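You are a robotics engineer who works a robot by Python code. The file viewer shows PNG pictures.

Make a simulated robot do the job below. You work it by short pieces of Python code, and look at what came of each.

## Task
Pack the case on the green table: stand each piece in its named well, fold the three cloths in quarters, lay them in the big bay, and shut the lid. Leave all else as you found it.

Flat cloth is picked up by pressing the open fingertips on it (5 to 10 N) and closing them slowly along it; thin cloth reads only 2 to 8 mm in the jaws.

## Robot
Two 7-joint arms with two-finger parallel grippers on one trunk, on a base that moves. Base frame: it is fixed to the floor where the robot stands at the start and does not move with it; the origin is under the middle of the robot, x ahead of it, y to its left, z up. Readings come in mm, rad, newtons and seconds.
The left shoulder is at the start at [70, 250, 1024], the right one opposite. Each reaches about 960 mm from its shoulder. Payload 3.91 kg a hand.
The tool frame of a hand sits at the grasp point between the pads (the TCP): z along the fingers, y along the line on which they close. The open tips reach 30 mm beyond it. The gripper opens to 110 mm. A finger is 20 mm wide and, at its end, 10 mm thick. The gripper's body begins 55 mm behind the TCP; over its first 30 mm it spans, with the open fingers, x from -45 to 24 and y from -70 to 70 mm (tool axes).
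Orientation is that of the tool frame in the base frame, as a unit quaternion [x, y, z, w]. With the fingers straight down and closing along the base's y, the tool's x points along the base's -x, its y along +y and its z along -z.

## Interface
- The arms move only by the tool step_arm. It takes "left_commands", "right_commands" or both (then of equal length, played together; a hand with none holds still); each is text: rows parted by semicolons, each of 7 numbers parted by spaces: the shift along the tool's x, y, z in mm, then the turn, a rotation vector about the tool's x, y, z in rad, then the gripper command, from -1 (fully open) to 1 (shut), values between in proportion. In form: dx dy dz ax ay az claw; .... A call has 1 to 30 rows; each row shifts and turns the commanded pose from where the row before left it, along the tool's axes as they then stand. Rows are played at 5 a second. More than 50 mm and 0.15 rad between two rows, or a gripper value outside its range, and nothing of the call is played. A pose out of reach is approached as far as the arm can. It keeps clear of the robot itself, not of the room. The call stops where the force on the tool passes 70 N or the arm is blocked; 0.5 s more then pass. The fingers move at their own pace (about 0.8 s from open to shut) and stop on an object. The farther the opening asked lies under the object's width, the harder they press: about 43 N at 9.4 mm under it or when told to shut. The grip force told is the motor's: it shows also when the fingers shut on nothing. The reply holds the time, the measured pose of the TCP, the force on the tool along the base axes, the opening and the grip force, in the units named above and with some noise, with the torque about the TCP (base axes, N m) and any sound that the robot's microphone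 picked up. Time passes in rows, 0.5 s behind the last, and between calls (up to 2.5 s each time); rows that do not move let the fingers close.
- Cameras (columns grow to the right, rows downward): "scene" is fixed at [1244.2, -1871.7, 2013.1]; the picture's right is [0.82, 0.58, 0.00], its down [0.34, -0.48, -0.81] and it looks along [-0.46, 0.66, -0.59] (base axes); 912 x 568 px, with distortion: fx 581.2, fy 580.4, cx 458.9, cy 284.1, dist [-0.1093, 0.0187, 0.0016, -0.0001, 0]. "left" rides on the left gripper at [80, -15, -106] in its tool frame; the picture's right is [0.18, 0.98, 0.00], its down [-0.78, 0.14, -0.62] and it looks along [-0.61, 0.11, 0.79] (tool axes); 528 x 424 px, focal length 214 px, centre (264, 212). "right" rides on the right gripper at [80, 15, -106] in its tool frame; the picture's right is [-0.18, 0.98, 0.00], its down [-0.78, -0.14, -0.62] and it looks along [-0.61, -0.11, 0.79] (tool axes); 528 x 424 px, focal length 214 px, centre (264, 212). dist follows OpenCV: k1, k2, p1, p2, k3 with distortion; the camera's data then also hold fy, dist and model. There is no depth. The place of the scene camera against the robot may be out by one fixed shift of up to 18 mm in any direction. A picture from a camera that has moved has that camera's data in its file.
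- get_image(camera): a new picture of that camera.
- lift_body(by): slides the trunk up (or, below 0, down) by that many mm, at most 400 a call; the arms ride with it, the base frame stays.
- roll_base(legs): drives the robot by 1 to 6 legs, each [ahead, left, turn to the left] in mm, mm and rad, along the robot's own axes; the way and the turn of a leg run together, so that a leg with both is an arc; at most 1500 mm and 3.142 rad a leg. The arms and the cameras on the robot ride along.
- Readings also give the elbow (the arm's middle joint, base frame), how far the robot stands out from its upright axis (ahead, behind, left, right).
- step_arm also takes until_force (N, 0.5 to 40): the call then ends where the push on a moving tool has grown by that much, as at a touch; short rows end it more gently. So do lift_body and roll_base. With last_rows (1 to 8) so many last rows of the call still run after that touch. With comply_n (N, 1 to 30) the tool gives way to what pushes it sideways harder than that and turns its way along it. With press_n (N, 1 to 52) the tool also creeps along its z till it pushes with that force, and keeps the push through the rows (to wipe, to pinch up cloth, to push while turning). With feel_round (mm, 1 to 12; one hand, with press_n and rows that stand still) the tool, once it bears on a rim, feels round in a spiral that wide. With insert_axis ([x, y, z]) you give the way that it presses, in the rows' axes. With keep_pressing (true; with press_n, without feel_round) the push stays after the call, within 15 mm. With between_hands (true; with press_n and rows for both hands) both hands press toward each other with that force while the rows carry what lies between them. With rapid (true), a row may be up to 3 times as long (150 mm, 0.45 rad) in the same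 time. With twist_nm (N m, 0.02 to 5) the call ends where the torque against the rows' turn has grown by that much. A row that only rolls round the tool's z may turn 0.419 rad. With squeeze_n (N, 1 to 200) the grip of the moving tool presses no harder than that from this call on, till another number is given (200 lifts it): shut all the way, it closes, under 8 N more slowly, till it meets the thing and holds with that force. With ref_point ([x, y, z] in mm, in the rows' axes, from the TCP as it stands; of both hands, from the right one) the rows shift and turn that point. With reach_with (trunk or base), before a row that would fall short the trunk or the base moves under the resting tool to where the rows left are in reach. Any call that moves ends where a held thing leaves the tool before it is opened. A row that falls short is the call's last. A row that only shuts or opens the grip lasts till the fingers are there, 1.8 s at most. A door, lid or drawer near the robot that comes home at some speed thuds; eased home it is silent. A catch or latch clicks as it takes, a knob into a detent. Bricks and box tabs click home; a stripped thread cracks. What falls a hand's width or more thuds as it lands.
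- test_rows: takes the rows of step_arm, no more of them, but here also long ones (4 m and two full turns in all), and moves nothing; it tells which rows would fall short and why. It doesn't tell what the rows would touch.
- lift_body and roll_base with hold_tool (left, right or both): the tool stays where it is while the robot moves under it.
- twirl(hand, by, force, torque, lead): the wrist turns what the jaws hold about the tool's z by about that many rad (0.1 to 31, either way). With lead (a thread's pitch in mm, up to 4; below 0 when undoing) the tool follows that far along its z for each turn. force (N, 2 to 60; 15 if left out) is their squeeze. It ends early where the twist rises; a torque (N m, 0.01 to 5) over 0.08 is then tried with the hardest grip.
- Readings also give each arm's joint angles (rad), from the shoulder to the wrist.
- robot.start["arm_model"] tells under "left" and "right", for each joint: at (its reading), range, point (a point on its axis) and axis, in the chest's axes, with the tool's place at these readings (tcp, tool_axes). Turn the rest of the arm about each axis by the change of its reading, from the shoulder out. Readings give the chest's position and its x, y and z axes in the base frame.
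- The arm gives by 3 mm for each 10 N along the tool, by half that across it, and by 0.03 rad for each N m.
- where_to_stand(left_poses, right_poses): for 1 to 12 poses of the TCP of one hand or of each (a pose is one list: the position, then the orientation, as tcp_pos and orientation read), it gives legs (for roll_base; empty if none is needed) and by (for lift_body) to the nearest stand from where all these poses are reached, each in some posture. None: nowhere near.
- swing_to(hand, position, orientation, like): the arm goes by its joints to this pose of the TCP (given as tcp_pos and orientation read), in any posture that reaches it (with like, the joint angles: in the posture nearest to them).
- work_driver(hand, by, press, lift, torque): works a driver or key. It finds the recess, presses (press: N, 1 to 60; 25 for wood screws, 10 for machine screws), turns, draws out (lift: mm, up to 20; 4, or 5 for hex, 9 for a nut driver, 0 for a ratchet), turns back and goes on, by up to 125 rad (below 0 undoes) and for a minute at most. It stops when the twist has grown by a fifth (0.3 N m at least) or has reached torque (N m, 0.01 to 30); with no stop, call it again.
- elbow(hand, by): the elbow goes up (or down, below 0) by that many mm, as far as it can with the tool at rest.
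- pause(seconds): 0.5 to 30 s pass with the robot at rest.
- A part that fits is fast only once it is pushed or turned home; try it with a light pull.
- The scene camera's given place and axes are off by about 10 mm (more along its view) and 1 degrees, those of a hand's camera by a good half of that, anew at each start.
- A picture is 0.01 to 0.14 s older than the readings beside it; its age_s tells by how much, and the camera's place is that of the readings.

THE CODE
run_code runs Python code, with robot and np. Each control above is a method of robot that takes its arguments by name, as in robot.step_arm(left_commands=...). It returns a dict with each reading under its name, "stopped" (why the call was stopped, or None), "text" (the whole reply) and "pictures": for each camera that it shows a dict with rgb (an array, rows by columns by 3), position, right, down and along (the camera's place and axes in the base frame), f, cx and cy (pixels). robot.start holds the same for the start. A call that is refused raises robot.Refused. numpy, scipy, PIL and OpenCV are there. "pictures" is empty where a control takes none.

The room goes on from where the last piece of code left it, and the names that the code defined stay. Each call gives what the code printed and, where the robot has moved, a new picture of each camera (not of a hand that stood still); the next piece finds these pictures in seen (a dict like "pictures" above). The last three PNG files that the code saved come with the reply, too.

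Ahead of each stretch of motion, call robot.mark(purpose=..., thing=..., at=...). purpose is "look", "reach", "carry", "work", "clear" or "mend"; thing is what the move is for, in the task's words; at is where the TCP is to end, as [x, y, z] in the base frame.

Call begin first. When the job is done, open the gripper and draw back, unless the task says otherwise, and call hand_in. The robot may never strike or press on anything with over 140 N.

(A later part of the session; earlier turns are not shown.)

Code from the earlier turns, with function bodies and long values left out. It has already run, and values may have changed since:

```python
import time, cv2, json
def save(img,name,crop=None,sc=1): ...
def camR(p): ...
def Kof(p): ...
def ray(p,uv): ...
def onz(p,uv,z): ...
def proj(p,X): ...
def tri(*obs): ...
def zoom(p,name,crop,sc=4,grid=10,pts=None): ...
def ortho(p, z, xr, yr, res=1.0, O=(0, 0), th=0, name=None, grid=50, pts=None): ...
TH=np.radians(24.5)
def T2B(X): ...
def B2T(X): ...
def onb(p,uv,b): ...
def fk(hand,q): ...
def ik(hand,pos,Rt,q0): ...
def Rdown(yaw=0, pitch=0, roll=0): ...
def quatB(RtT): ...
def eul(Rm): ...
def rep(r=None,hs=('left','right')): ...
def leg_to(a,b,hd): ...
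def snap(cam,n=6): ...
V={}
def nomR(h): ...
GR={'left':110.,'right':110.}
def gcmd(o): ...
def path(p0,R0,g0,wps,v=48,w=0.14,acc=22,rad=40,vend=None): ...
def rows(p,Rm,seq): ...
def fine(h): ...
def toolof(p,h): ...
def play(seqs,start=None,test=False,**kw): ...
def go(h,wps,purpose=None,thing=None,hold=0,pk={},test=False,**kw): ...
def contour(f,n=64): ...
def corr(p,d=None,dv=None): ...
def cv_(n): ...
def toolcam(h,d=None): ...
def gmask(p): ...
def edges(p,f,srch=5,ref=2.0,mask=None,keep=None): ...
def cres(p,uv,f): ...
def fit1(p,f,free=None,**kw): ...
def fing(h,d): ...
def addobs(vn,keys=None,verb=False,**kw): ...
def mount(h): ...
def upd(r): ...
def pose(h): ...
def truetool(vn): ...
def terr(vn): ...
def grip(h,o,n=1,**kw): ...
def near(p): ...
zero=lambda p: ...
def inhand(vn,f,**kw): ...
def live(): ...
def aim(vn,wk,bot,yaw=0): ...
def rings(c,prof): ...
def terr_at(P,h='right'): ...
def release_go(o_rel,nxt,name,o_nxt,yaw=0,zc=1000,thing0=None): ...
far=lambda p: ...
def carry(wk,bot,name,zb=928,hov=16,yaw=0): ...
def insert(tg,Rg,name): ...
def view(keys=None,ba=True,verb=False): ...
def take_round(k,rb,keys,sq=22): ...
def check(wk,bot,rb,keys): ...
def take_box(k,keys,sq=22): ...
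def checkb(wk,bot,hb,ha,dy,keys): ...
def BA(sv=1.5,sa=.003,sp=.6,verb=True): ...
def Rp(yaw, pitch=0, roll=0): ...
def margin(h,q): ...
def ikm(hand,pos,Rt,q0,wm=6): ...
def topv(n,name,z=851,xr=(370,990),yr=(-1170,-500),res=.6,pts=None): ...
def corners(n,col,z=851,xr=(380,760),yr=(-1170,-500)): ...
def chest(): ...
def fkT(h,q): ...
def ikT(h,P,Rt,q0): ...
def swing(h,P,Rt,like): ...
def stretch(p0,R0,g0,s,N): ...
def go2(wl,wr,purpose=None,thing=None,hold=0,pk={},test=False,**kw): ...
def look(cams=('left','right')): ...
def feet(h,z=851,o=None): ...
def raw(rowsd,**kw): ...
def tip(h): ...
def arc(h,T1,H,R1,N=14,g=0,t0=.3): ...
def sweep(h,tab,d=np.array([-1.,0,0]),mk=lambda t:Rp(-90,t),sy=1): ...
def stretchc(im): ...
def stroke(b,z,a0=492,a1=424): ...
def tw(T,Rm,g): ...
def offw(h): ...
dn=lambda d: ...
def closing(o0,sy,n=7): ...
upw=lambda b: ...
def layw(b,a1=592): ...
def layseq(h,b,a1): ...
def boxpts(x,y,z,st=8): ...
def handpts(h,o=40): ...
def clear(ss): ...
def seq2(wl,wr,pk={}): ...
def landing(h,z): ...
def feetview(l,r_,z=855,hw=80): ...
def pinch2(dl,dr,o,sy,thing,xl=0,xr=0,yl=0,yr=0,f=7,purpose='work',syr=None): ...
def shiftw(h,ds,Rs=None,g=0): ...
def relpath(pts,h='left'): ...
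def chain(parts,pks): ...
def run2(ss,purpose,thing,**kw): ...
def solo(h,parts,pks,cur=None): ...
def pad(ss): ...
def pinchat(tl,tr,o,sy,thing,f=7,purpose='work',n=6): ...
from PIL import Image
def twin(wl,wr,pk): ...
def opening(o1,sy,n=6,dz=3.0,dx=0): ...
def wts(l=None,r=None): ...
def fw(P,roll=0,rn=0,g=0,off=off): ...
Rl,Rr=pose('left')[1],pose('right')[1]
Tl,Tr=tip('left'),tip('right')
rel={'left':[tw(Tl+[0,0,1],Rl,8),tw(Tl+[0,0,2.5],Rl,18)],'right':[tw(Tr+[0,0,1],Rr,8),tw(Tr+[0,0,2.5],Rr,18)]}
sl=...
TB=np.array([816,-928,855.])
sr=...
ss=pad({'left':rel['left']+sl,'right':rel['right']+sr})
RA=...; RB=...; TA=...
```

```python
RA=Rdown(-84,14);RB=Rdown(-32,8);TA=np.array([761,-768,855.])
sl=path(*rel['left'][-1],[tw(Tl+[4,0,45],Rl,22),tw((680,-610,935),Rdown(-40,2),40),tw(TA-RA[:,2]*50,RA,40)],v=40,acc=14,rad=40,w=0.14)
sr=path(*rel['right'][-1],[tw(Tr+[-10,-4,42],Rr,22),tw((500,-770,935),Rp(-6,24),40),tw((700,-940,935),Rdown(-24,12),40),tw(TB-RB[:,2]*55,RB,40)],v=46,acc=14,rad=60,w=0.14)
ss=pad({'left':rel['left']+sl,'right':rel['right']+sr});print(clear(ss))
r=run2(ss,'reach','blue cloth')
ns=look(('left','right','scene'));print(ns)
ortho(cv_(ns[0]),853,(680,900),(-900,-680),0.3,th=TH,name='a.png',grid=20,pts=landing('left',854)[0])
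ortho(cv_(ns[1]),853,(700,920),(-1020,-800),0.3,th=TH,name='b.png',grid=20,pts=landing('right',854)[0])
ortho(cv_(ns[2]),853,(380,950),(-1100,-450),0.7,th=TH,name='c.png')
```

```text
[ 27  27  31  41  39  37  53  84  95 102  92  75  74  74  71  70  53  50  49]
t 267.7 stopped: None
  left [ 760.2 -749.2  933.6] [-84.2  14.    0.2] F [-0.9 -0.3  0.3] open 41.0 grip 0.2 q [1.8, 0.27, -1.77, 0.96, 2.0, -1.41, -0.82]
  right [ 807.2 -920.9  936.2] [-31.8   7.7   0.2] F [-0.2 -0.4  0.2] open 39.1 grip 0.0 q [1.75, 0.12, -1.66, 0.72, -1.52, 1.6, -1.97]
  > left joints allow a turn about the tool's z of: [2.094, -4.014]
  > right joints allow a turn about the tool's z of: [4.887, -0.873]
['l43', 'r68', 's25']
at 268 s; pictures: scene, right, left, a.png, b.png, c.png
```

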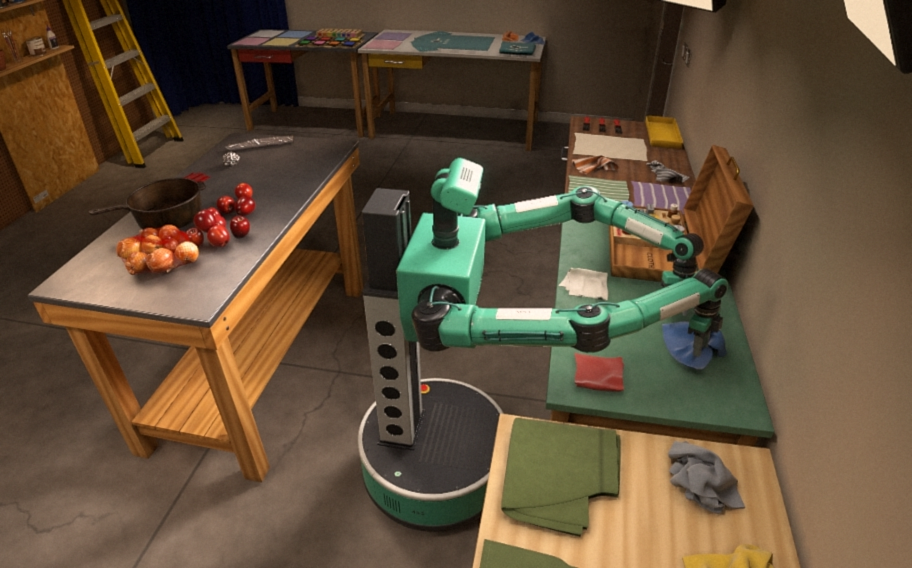

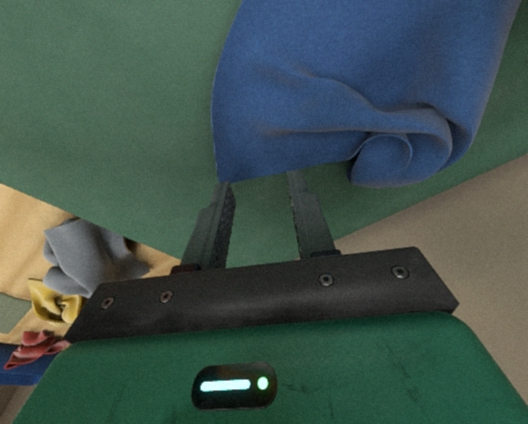

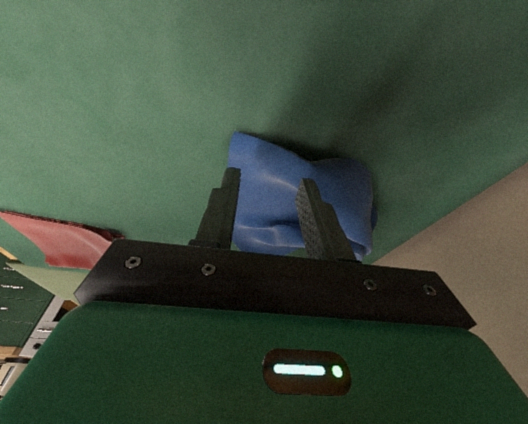

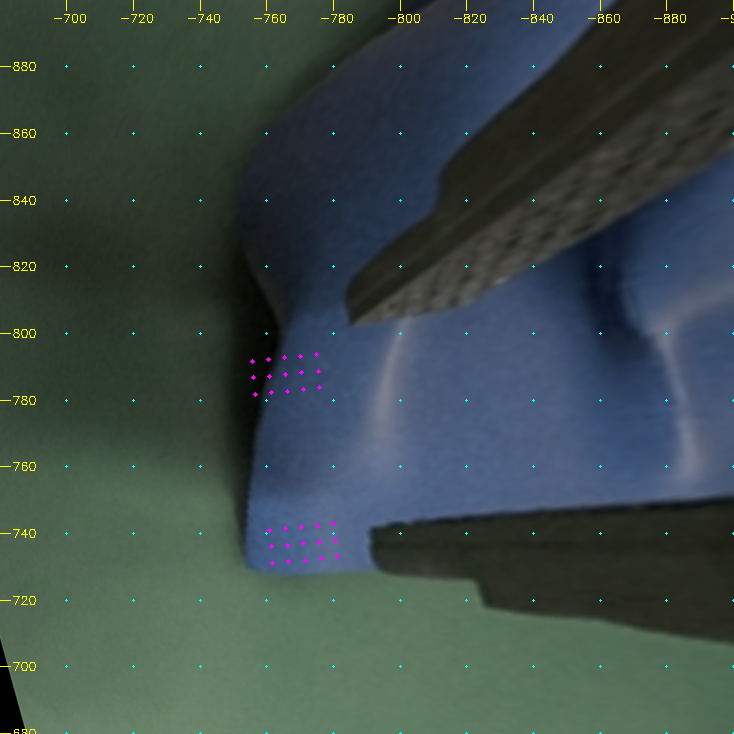

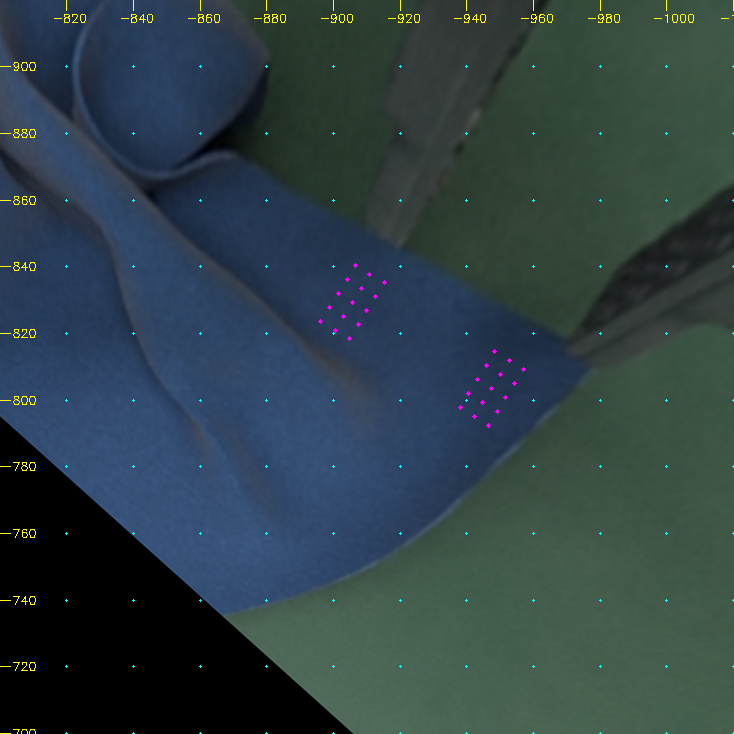

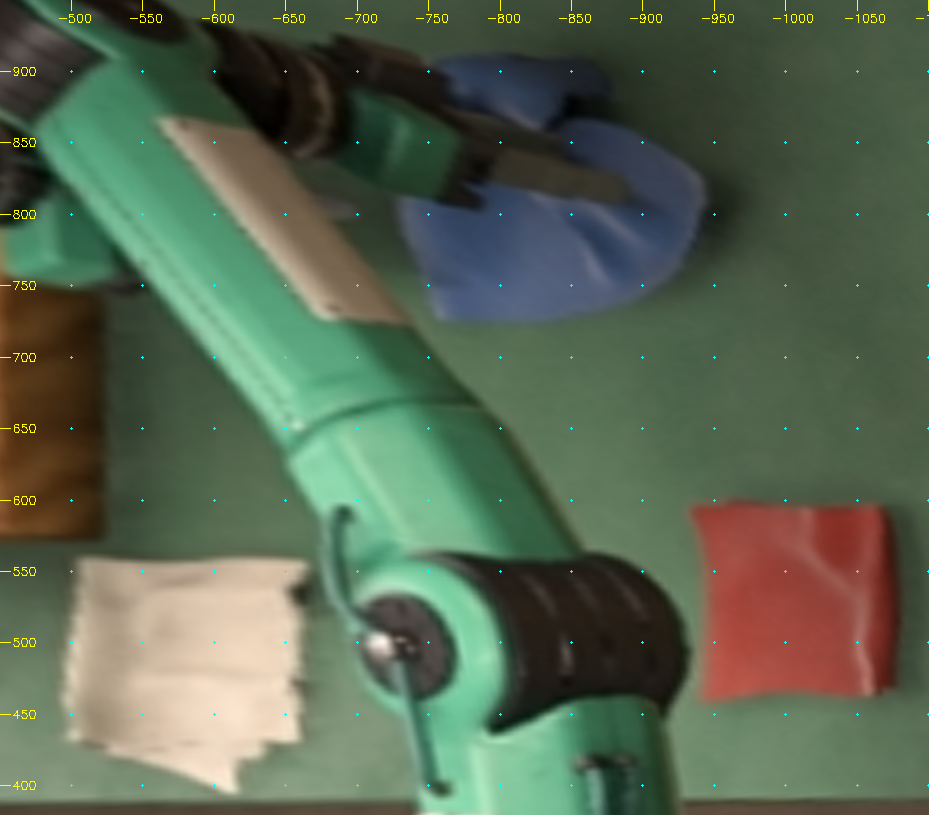

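```python
def enh(p,name,crop,sc=6,gam=0.6,gain=1.5):
    q=dict(p);q['rgb']=np.clip(((p['rgb']/255.)*gain)**gam*255,0,255).astype(np.uint8);zoom(q,name,crop,sc,10)
imsl=[robot.get_image(camera='left')['pictures']['left']['rgb'].astype(float) for _ in range(4)]
p=dict(V['l43']);p['rgb']=np.mean(imsl,0).astype(np.uint8);enh(p,'a.png',(210,115,390,270),6,0.8,1.7)
ims=[robot.get_image(camera='right')['pictures']['right']['rgb'].astype(float) for _ in range(4)]
p=dict(V['r68']);p['rgb']=np.mean(ims,0).astype(np.uint8);enh(p,'b.png',(190,0,528,220),4,0.8,1.7)
# earlier views that show corner A from the front
out=[]
for k in ('l42','l38','l37','r49','r50','r62','r66','l25','l28','r53','r60','r63'):
    uv=proj(cv_(k),T2B(np.array([735.,-765,858])))
    if np.isfinite(uv).all() and 0<uv[0]<528 and 0<uv[1]<424: out.append((k,uv.round()))
print(out)
```

```text
[('l42', array([ 19., 321.])), ('l38', array([379., 289.])), ('l37', array([423., 252.])), ('r49', array([354., 180.])), ('r50', array([460., 234.])), ('r66', array([266., 201.])), ('l25', array([481., 335.])), ('l28', array([ 39., 304.]))]
at 268 s; pictures: a.png, b.png
```

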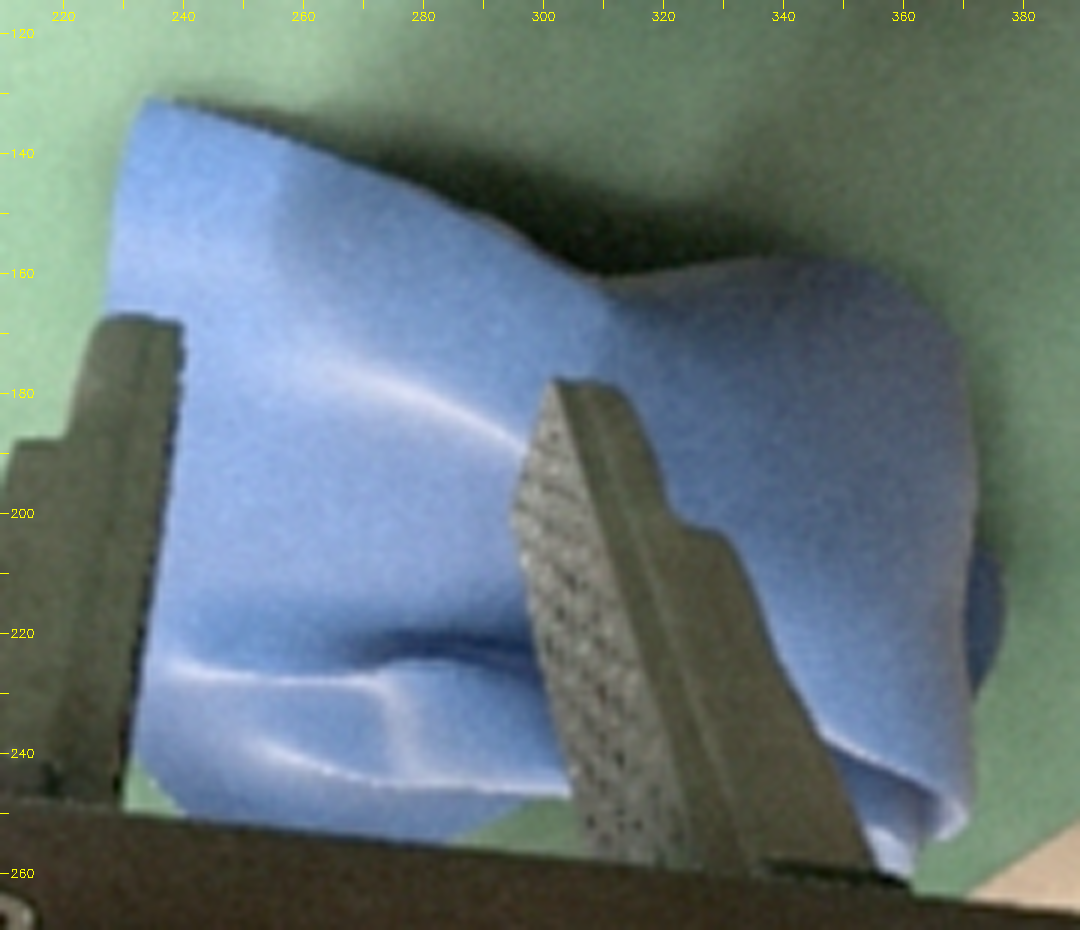

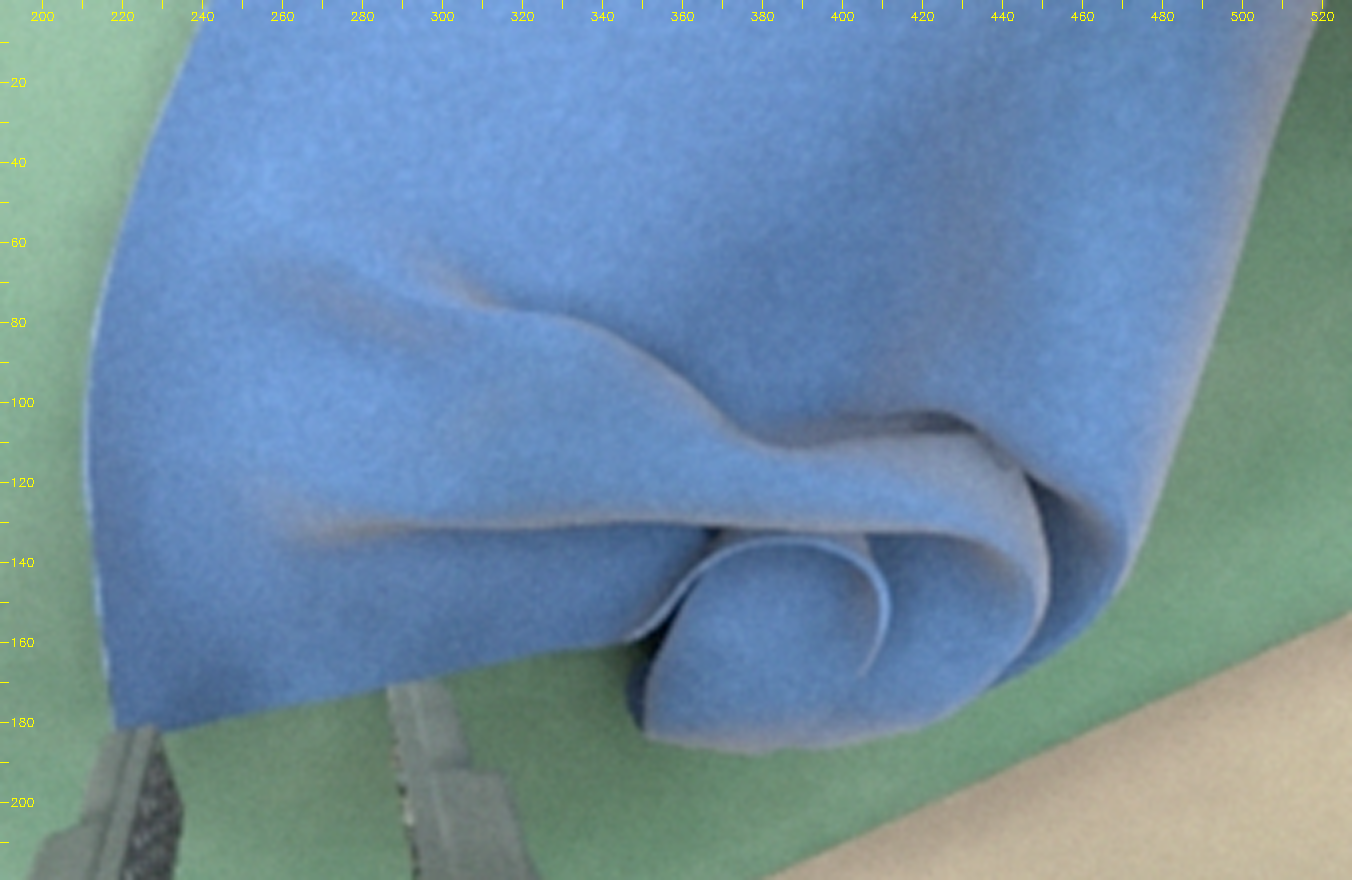

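```python
tiles=[]
for k in list(V):
    if k[0]=='s': continue
    try: c=cv_(k)
    except Exception as e: continue
    P=np.array([735.,-765,858]);uv=proj(c,T2B(P))
    if not(np.isfinite(uv).all() and 8<uv[0]<520 and 8<uv[1]<416): continue
    px=V[k]['rgb'][int(uv[1])-1:int(uv[1])+2,int(uv[0])-1:int(uv[0])+2].reshape(-1,3).mean(0)
    if px[2]>px[1]+8 and px[2]>px[0]+20:
        o=B2T(c['position']);d=np.linalg.norm(o-P);tiles.append((d,k,uv,o.round()))
tiles.sort(key=lambda t:t[0]);print([(t[1],round(t[0]),t[3].tolist()) for t in tiles])
ims=[]
for d,k,uv,o in tiles[:12]:
    im=np.pad(V[k]['rgb'],((40,40),(40,40),(0,0)));u,v=int(uv[0])+40,int(uv[1])+40
    t=cv2.resize(np.clip((im[v-32:v+32,u-32:u+32]/255.*1.5)**.8*255,0,255).astype(np.uint8),None,fx=6,fy=6,interpolation=cv2.INTER_CUBIC);cv2.putText(t,k,(5,25),0,.8,(255,0,255),2);ims.append(t)
while len(ims)%4: ims.append(np.zeros_like(ims[0]))
Image.fromarray(np.vstack([np.hstack(ims[i:i+4]) for i in range(0,len(ims),4)])).save('a.png')
```

```text
[('r40', 145, [677.0, -726.0, 985.0]), ('r31', 149, [664.0, -726.0, 983.0]), ('r30', 154, [681.0, -726.0, 997.0]), ('l43', 191, [732.0, -654.0, 1014.0]), ('l20', 244, [612.0, -800.0, 1066.0]), ('l31', 342, [431.0, -672.0, 985.0]), ('l42', 353, [491.0, -556.0, 1003.0]), ('r32', 354, [408.0, -720.0, 985.0]), ('l27', 356, [426.0, -642.0, 985.0]), ('l28', 356, [426.0, -642.0, 985.0]), ('l30', 357, [426.0, -652.0, 995.0]), ('l29', 358, [426.0, -642.0, 992.0]), ('l26', 367, [428.0, -626.0, 1004.0]), ('r39', 378, [486.0, -726.0, 1139.0]), ('r38', 378, [486.0, -726.0, 1140.0]), ('l24', 381, [530.0, -939.0, 1128.0]), ('l25', 411, [518.0, -1082.0, 1004.0]), ('l3', 431, [599.0, -502.0, 1171.0]), ('r47', 446, [355.0, -987.0, 934.0]), ('r48', 446, [355.0, -987.0, 934.0]), ('r46',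 449, [346.0, -968.0, 952.0]), ('r64', 451, [302.0, -692.0, 960.0]), ('r49', 453, [356.0, -899.0, 1067.0]), ('l6', 458, [381.0, -495.0, 968.0]), ('l13', 476, [454.0, -505.0, 1141.0]), ('l12', 476, [454.0, -505.0, 1141.0]), ('l37', 484, [404.0, -528.0, 1119.0]), ('r50', 486, [344.0, -1041.0, 942.0]), ('r29', 508, [447.0, -991.0, 1209.0]), ('r7', 577, [436.0, -302.0, 1029.0]), ('l2', 579, [423.0, -515.0, 1276.0]), ('r28', 716, [510.0, -183.0, 1210.0]), ('r2', 717, [435.0, -190.0, 1161.0]), ('r1', 887, [390.0, -133.0, 1376.0])]
at 268 s; pictures: a.png
```

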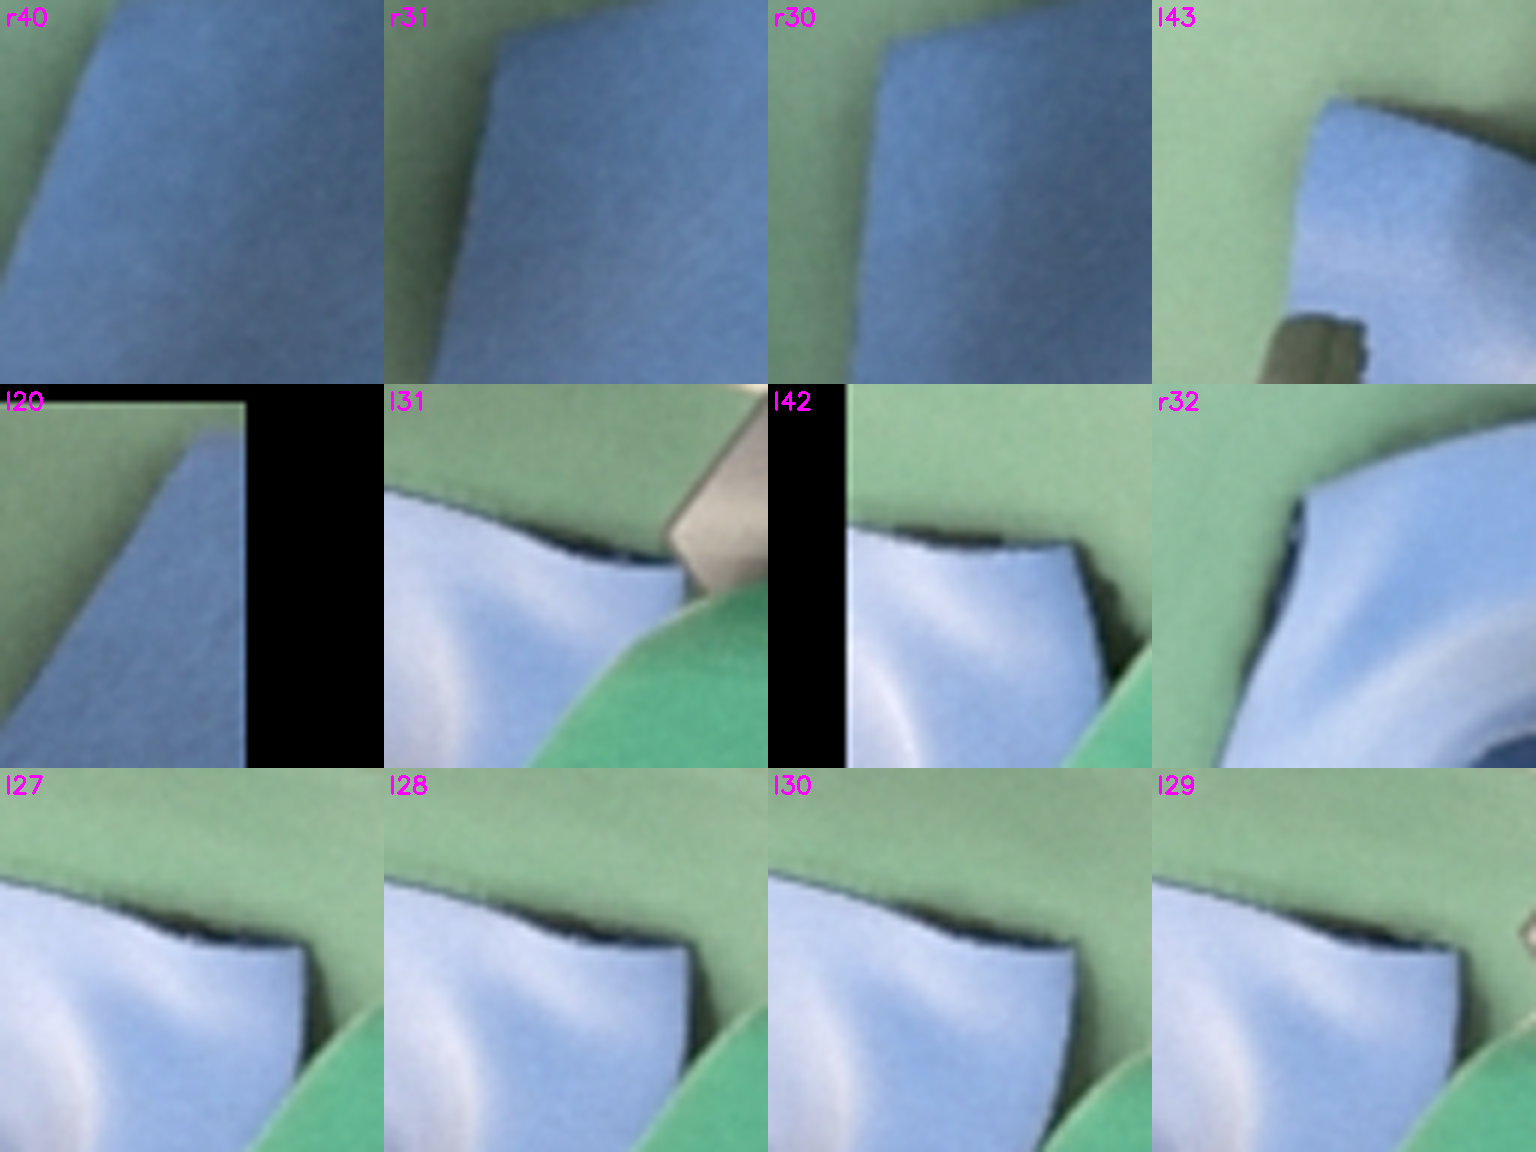

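```python
def pinch1(h,T,Rm,o,sy,thing,f=7,purpose='work',n=6):
    T=np.array(T,float);gap=(tip(h)-T)@-Rm[:,2]
    ds=(gap*.6,gap*.25,2) if gap<40 else (gap*.75,gap*.42,gap*.17,2)
    s=[tw(T-Rm[:,2]*d,Rm,o) for d in ds];s+=[s[-1]]*4
    robot.mark(purpose=purpose,thing=thing,at=[float(x) for x in T2B(s[-1][0])])
    r=play({h:s},press_n=f,keep_pressing=True);rep(r,(h,))
    if r[h+'_contact_force'][2]>3.5: r=raw({h:closing(GR[h],sy,n)},press_n=f)
    return r
r=pinch1('right',(815,-932,855),RB,40,-20,'blue cloth',purpose='reach')
ns=look(('left','right'));print(ns)
```

```text
t 269.5 stopped: None
  right [ 811.8 -929.1  882.8] [-31.9   8.   -0. ] F [0.8 0.8 8. ] open 39.1 grip 0.2 q [1.68, 0.14, -1.68, 0.74, -1.55, 1.52, -1.97]
  > right joints allow a turn about the tool's z of: [4.887, -0.873]
t 271.3 stopped: None
  right [ 801.2 -945.8  882.9] [-31.8   8.1   0.2] F [0.1 1.4 6.5] open 2.3 grip 40.2 q [1.69, 0.21, -1.68, 0.85, -1.56, 1.52, -1.93]
  > right joints allow a turn about the tool's z of: [4.887, -1.047]
['l44', 'r69']
at 271 s; pictures: scene, right
```

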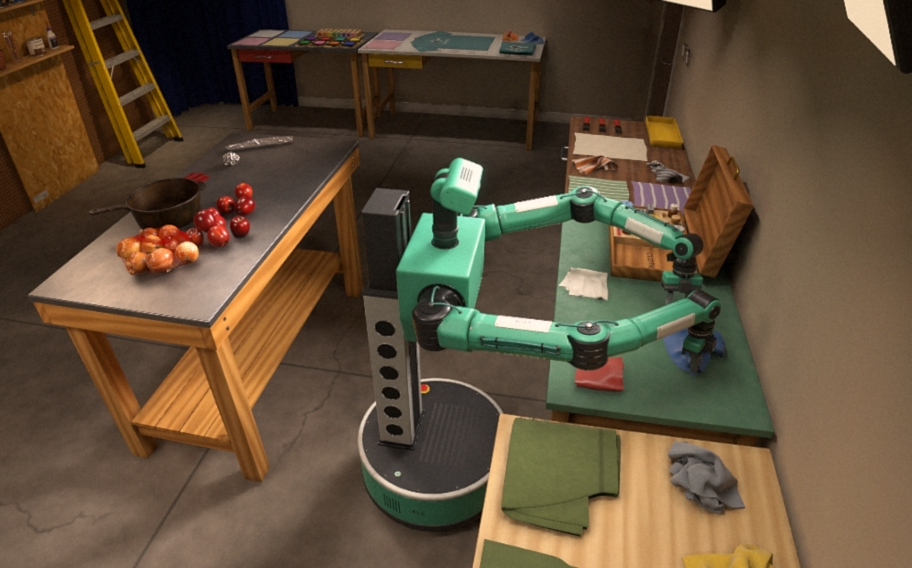

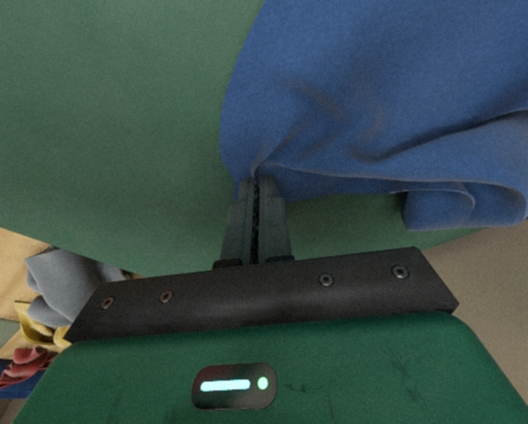

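```python
r=go('right',[tw((798,-962,880),Rdown(-40,8),0),tw((770,-1020,900),Rdown(-62,4),0),tw((742,-1070,895),Rdown(-84,0),0)],'work','blue cloth',pk=dict(v=26,acc=9,rad=30,w=0.12))
ns=look(('left','right','scene'));print(ns)
ortho(cv_(ns[0]),853,(660,920),(-960,-700),0.3,th=TH,name='a.png',grid=20)
ortho(cv_(ns[2]),853,(600,960),(-1140,-680),0.5,th=TH,name='c.png')
Image.fromarray(cv2.resize(V[ns[0]]['rgb'],None,fx=2,fy=2,interpolation=cv2.INTER_CUBIC)).save('b.png')
```

```text
t 274.3 stopped: None
  right [  741.1 -1070.8   922.2] [-84.1  -0.   -0.3] F [-0.1 -0.3  0. ] open 2.3 grip 40.2 q [1.75, 0.54, -1.64, 1.15, -1.44, 1.65, -1.05]
  > right joints allow a turn about the tool's z of: [4.014, -1.92]
['l45', 'r70', 's26']
at 274 s; pictures: scene, right, a.png, c.png, b.png
```

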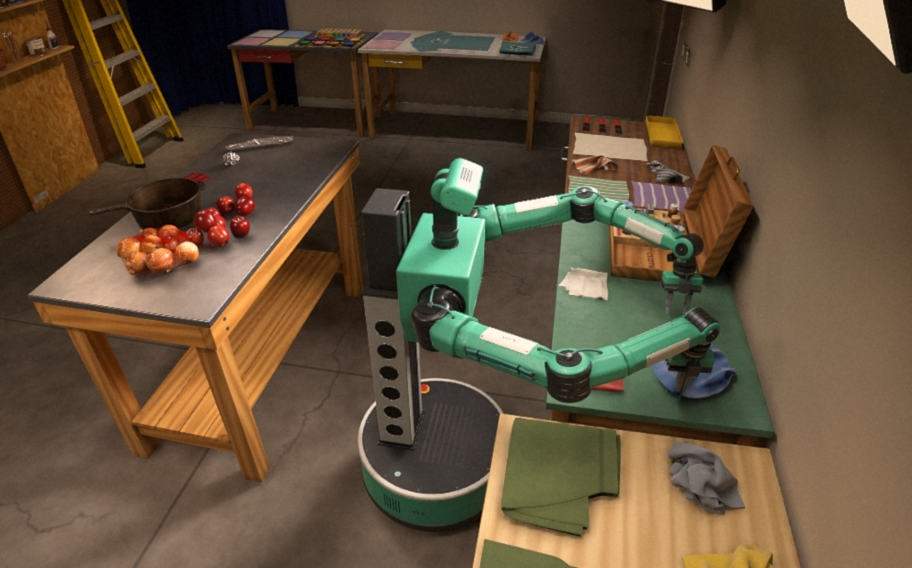

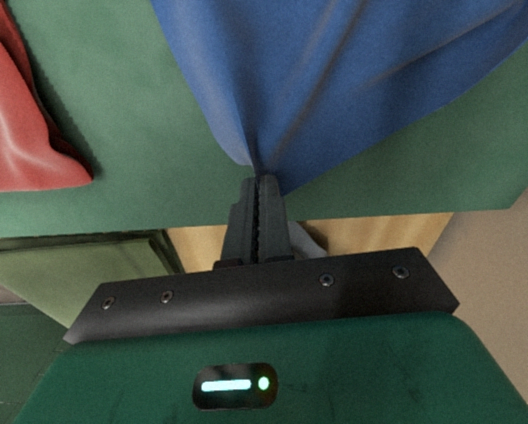

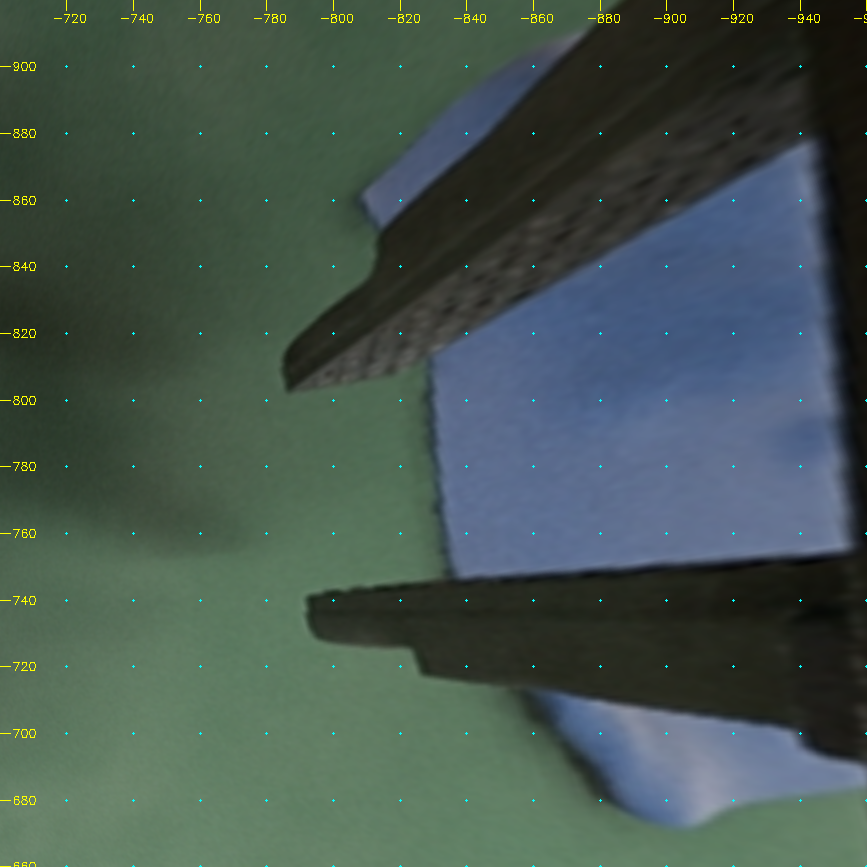

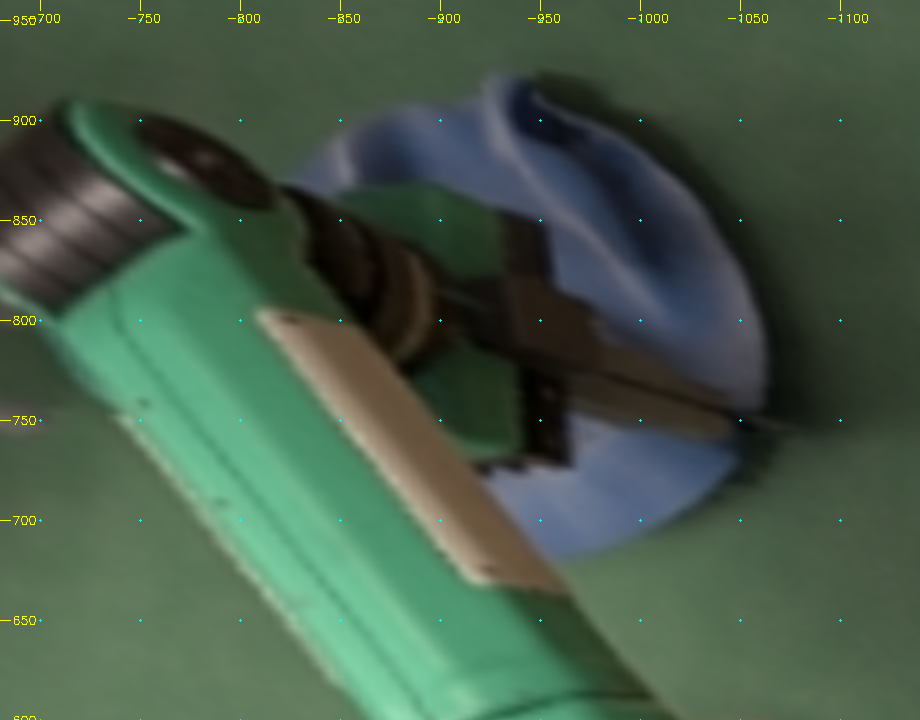

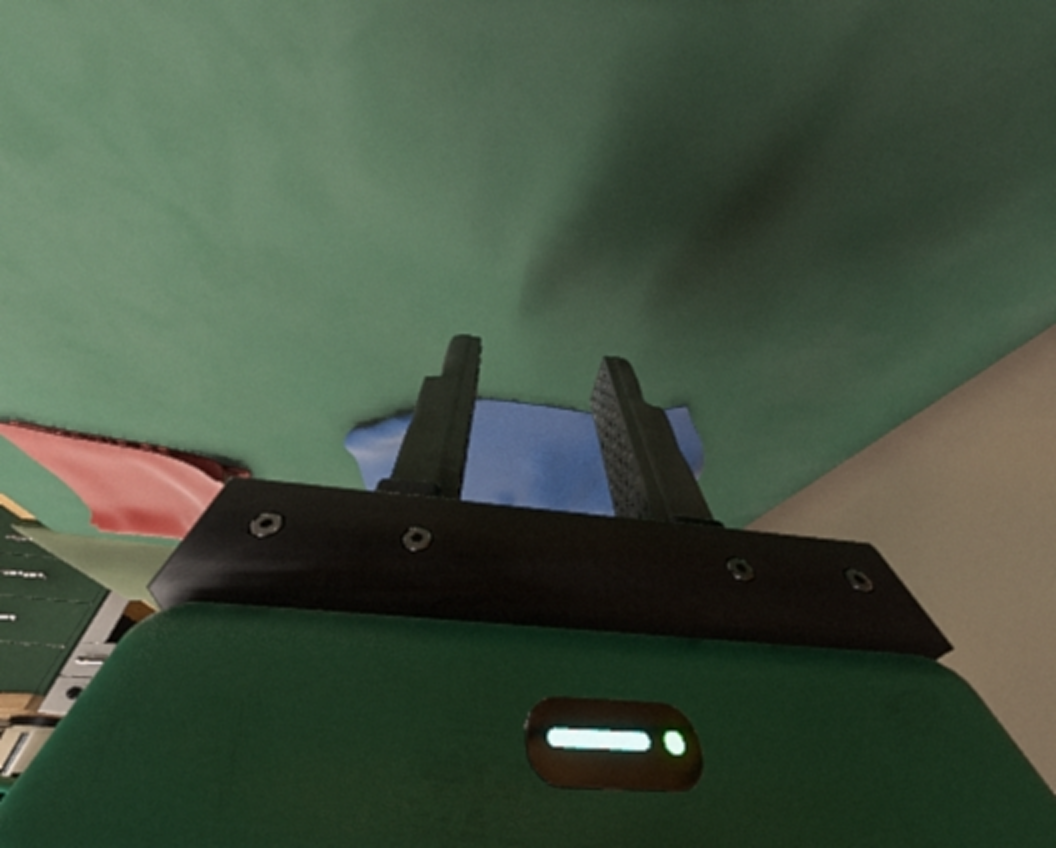

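```python
def avg(c,n,k=4):
    p=dict(V[n]);p['rgb']=np.mean([robot.get_image(camera=c)['pictures'][c]['rgb'].astype(float) for _ in range(k)],0).astype(np.uint8);return p
enh(avg('left','l45'),'a.png',(160,180,370,275),6,0.8,1.6)
enh(avg('right','r70'),'b.png',(120,0,528,220),3,0.8,1.6)
enh(avg('scene','s26'),'c.png',(640,325,750,410),10,0.8,1.4)
```

```text
at 274 s; pictures: a.png, b.png, c.png
```

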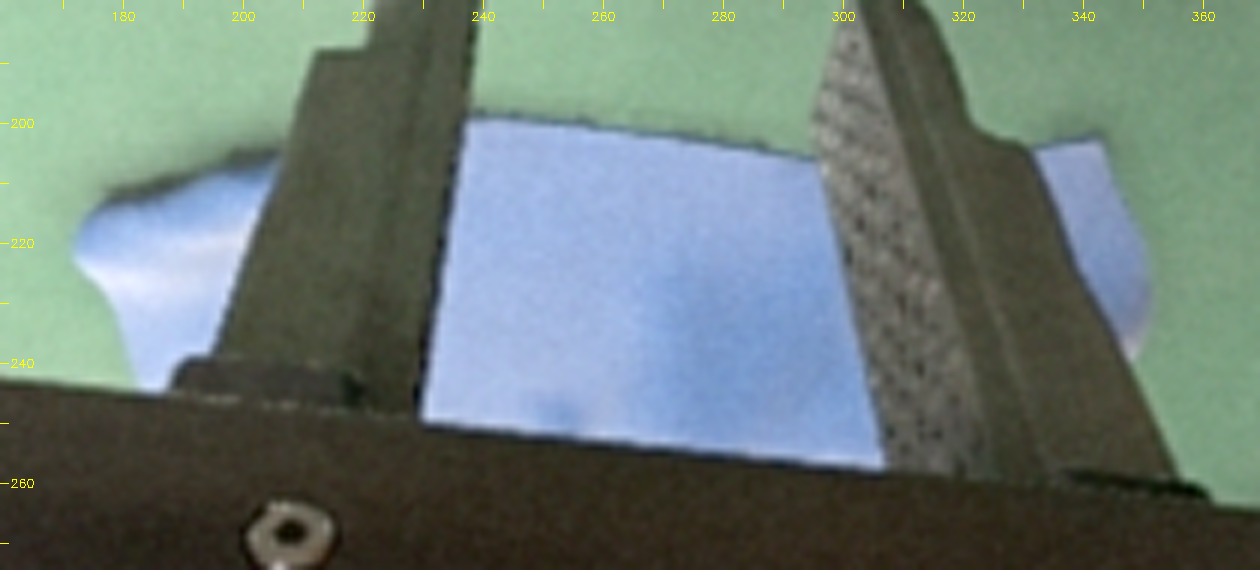

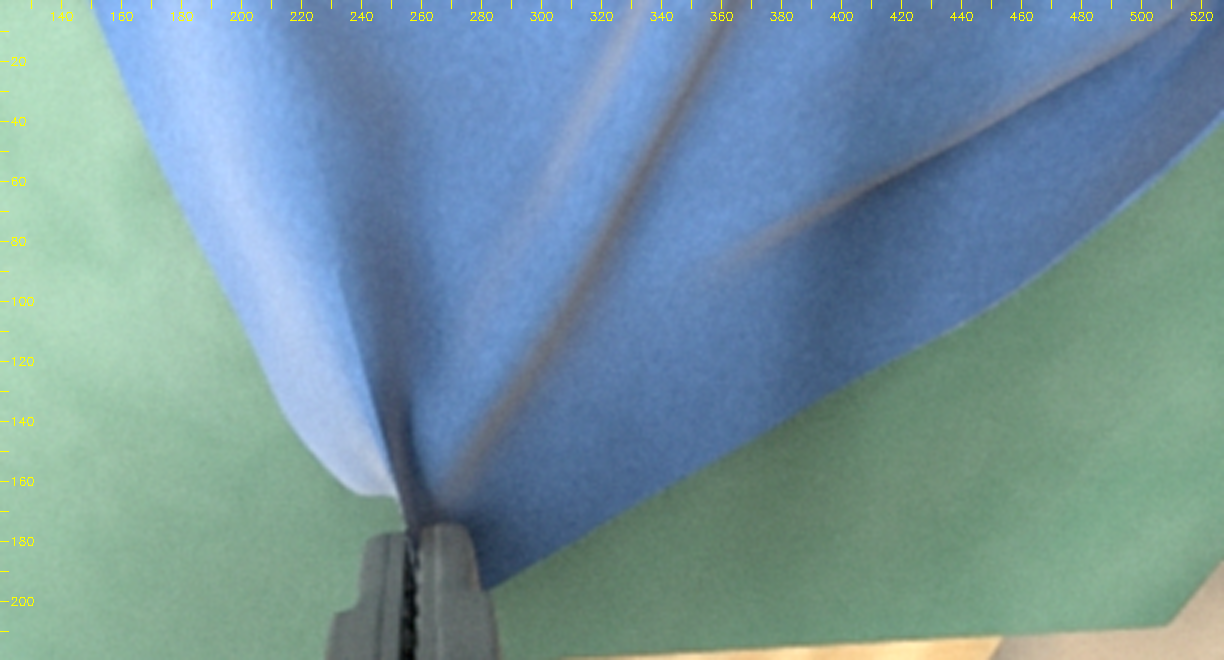

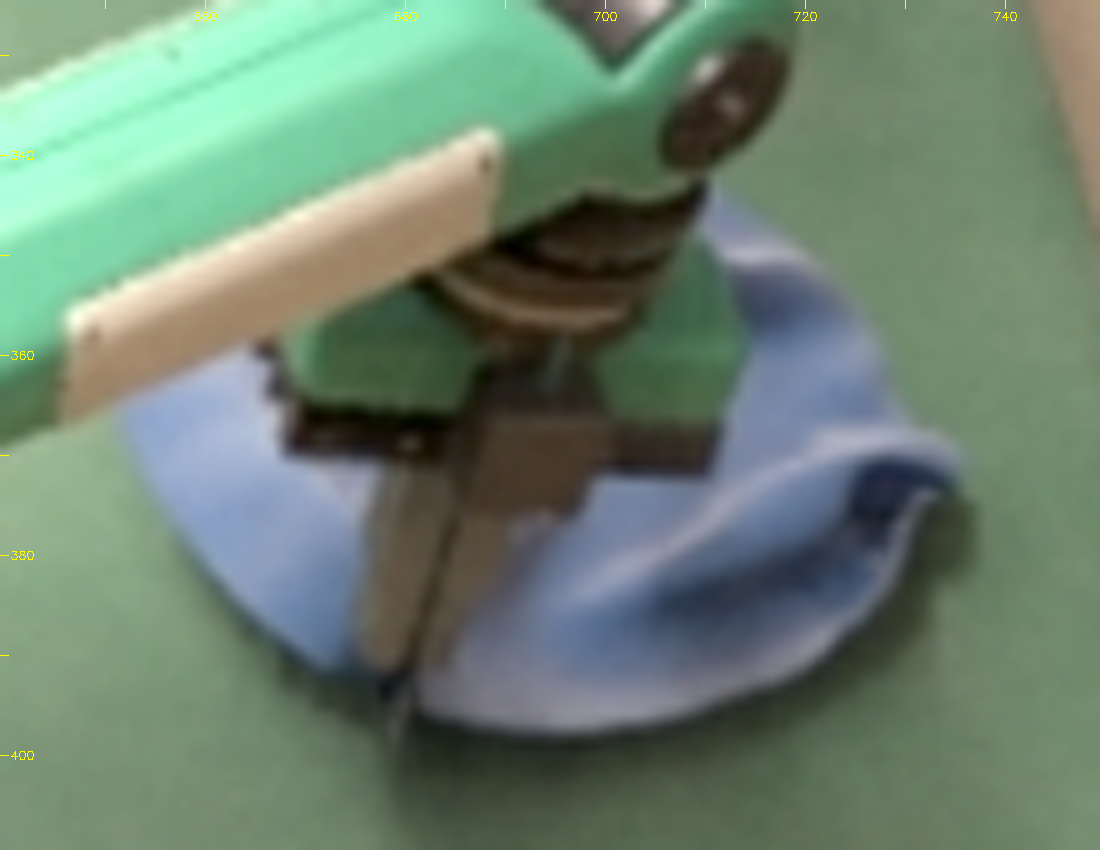

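```python
Rm=Rdown(-50,14);s=path(*pose('left'),40,[tw((690,-838,905),Rm,40)],v=40,acc=14)
print(clear({'left':s,'right':[(*pose('right'),0)]*len(s)}))
r=go('left',[tw((690,-838,905),Rm,40)],'reach','blue cloth',pk=dict(v=40,acc=14))
ns=look(('left','scene'));print(ns)
enh(avg('left',ns[0]),'a.png',(120,90,450,290),4,0.8,1.5)
ortho(cv_(ns[0]),853,(620,920),(-1000,-760),0.3,th=TH,name='b.png',grid=20)
```

```text
[177 162 142 124 110 102 100]
t 276.1 stopped: None
  left [ 685.4 -832.2  934.4] [-50.   13.9  -0.2] F [-1.1 -0.4  0. ] open 41.0 grip 0.1 q [1.93, 0.25, -1.88, 1.33, 1.93, -1.22, 0.12]
  > left joints allow a turn about the tool's z of: [3.142, -3.142]
['l46', 's27']
at 276 s; pictures: scene, left, a.png, b.png
```

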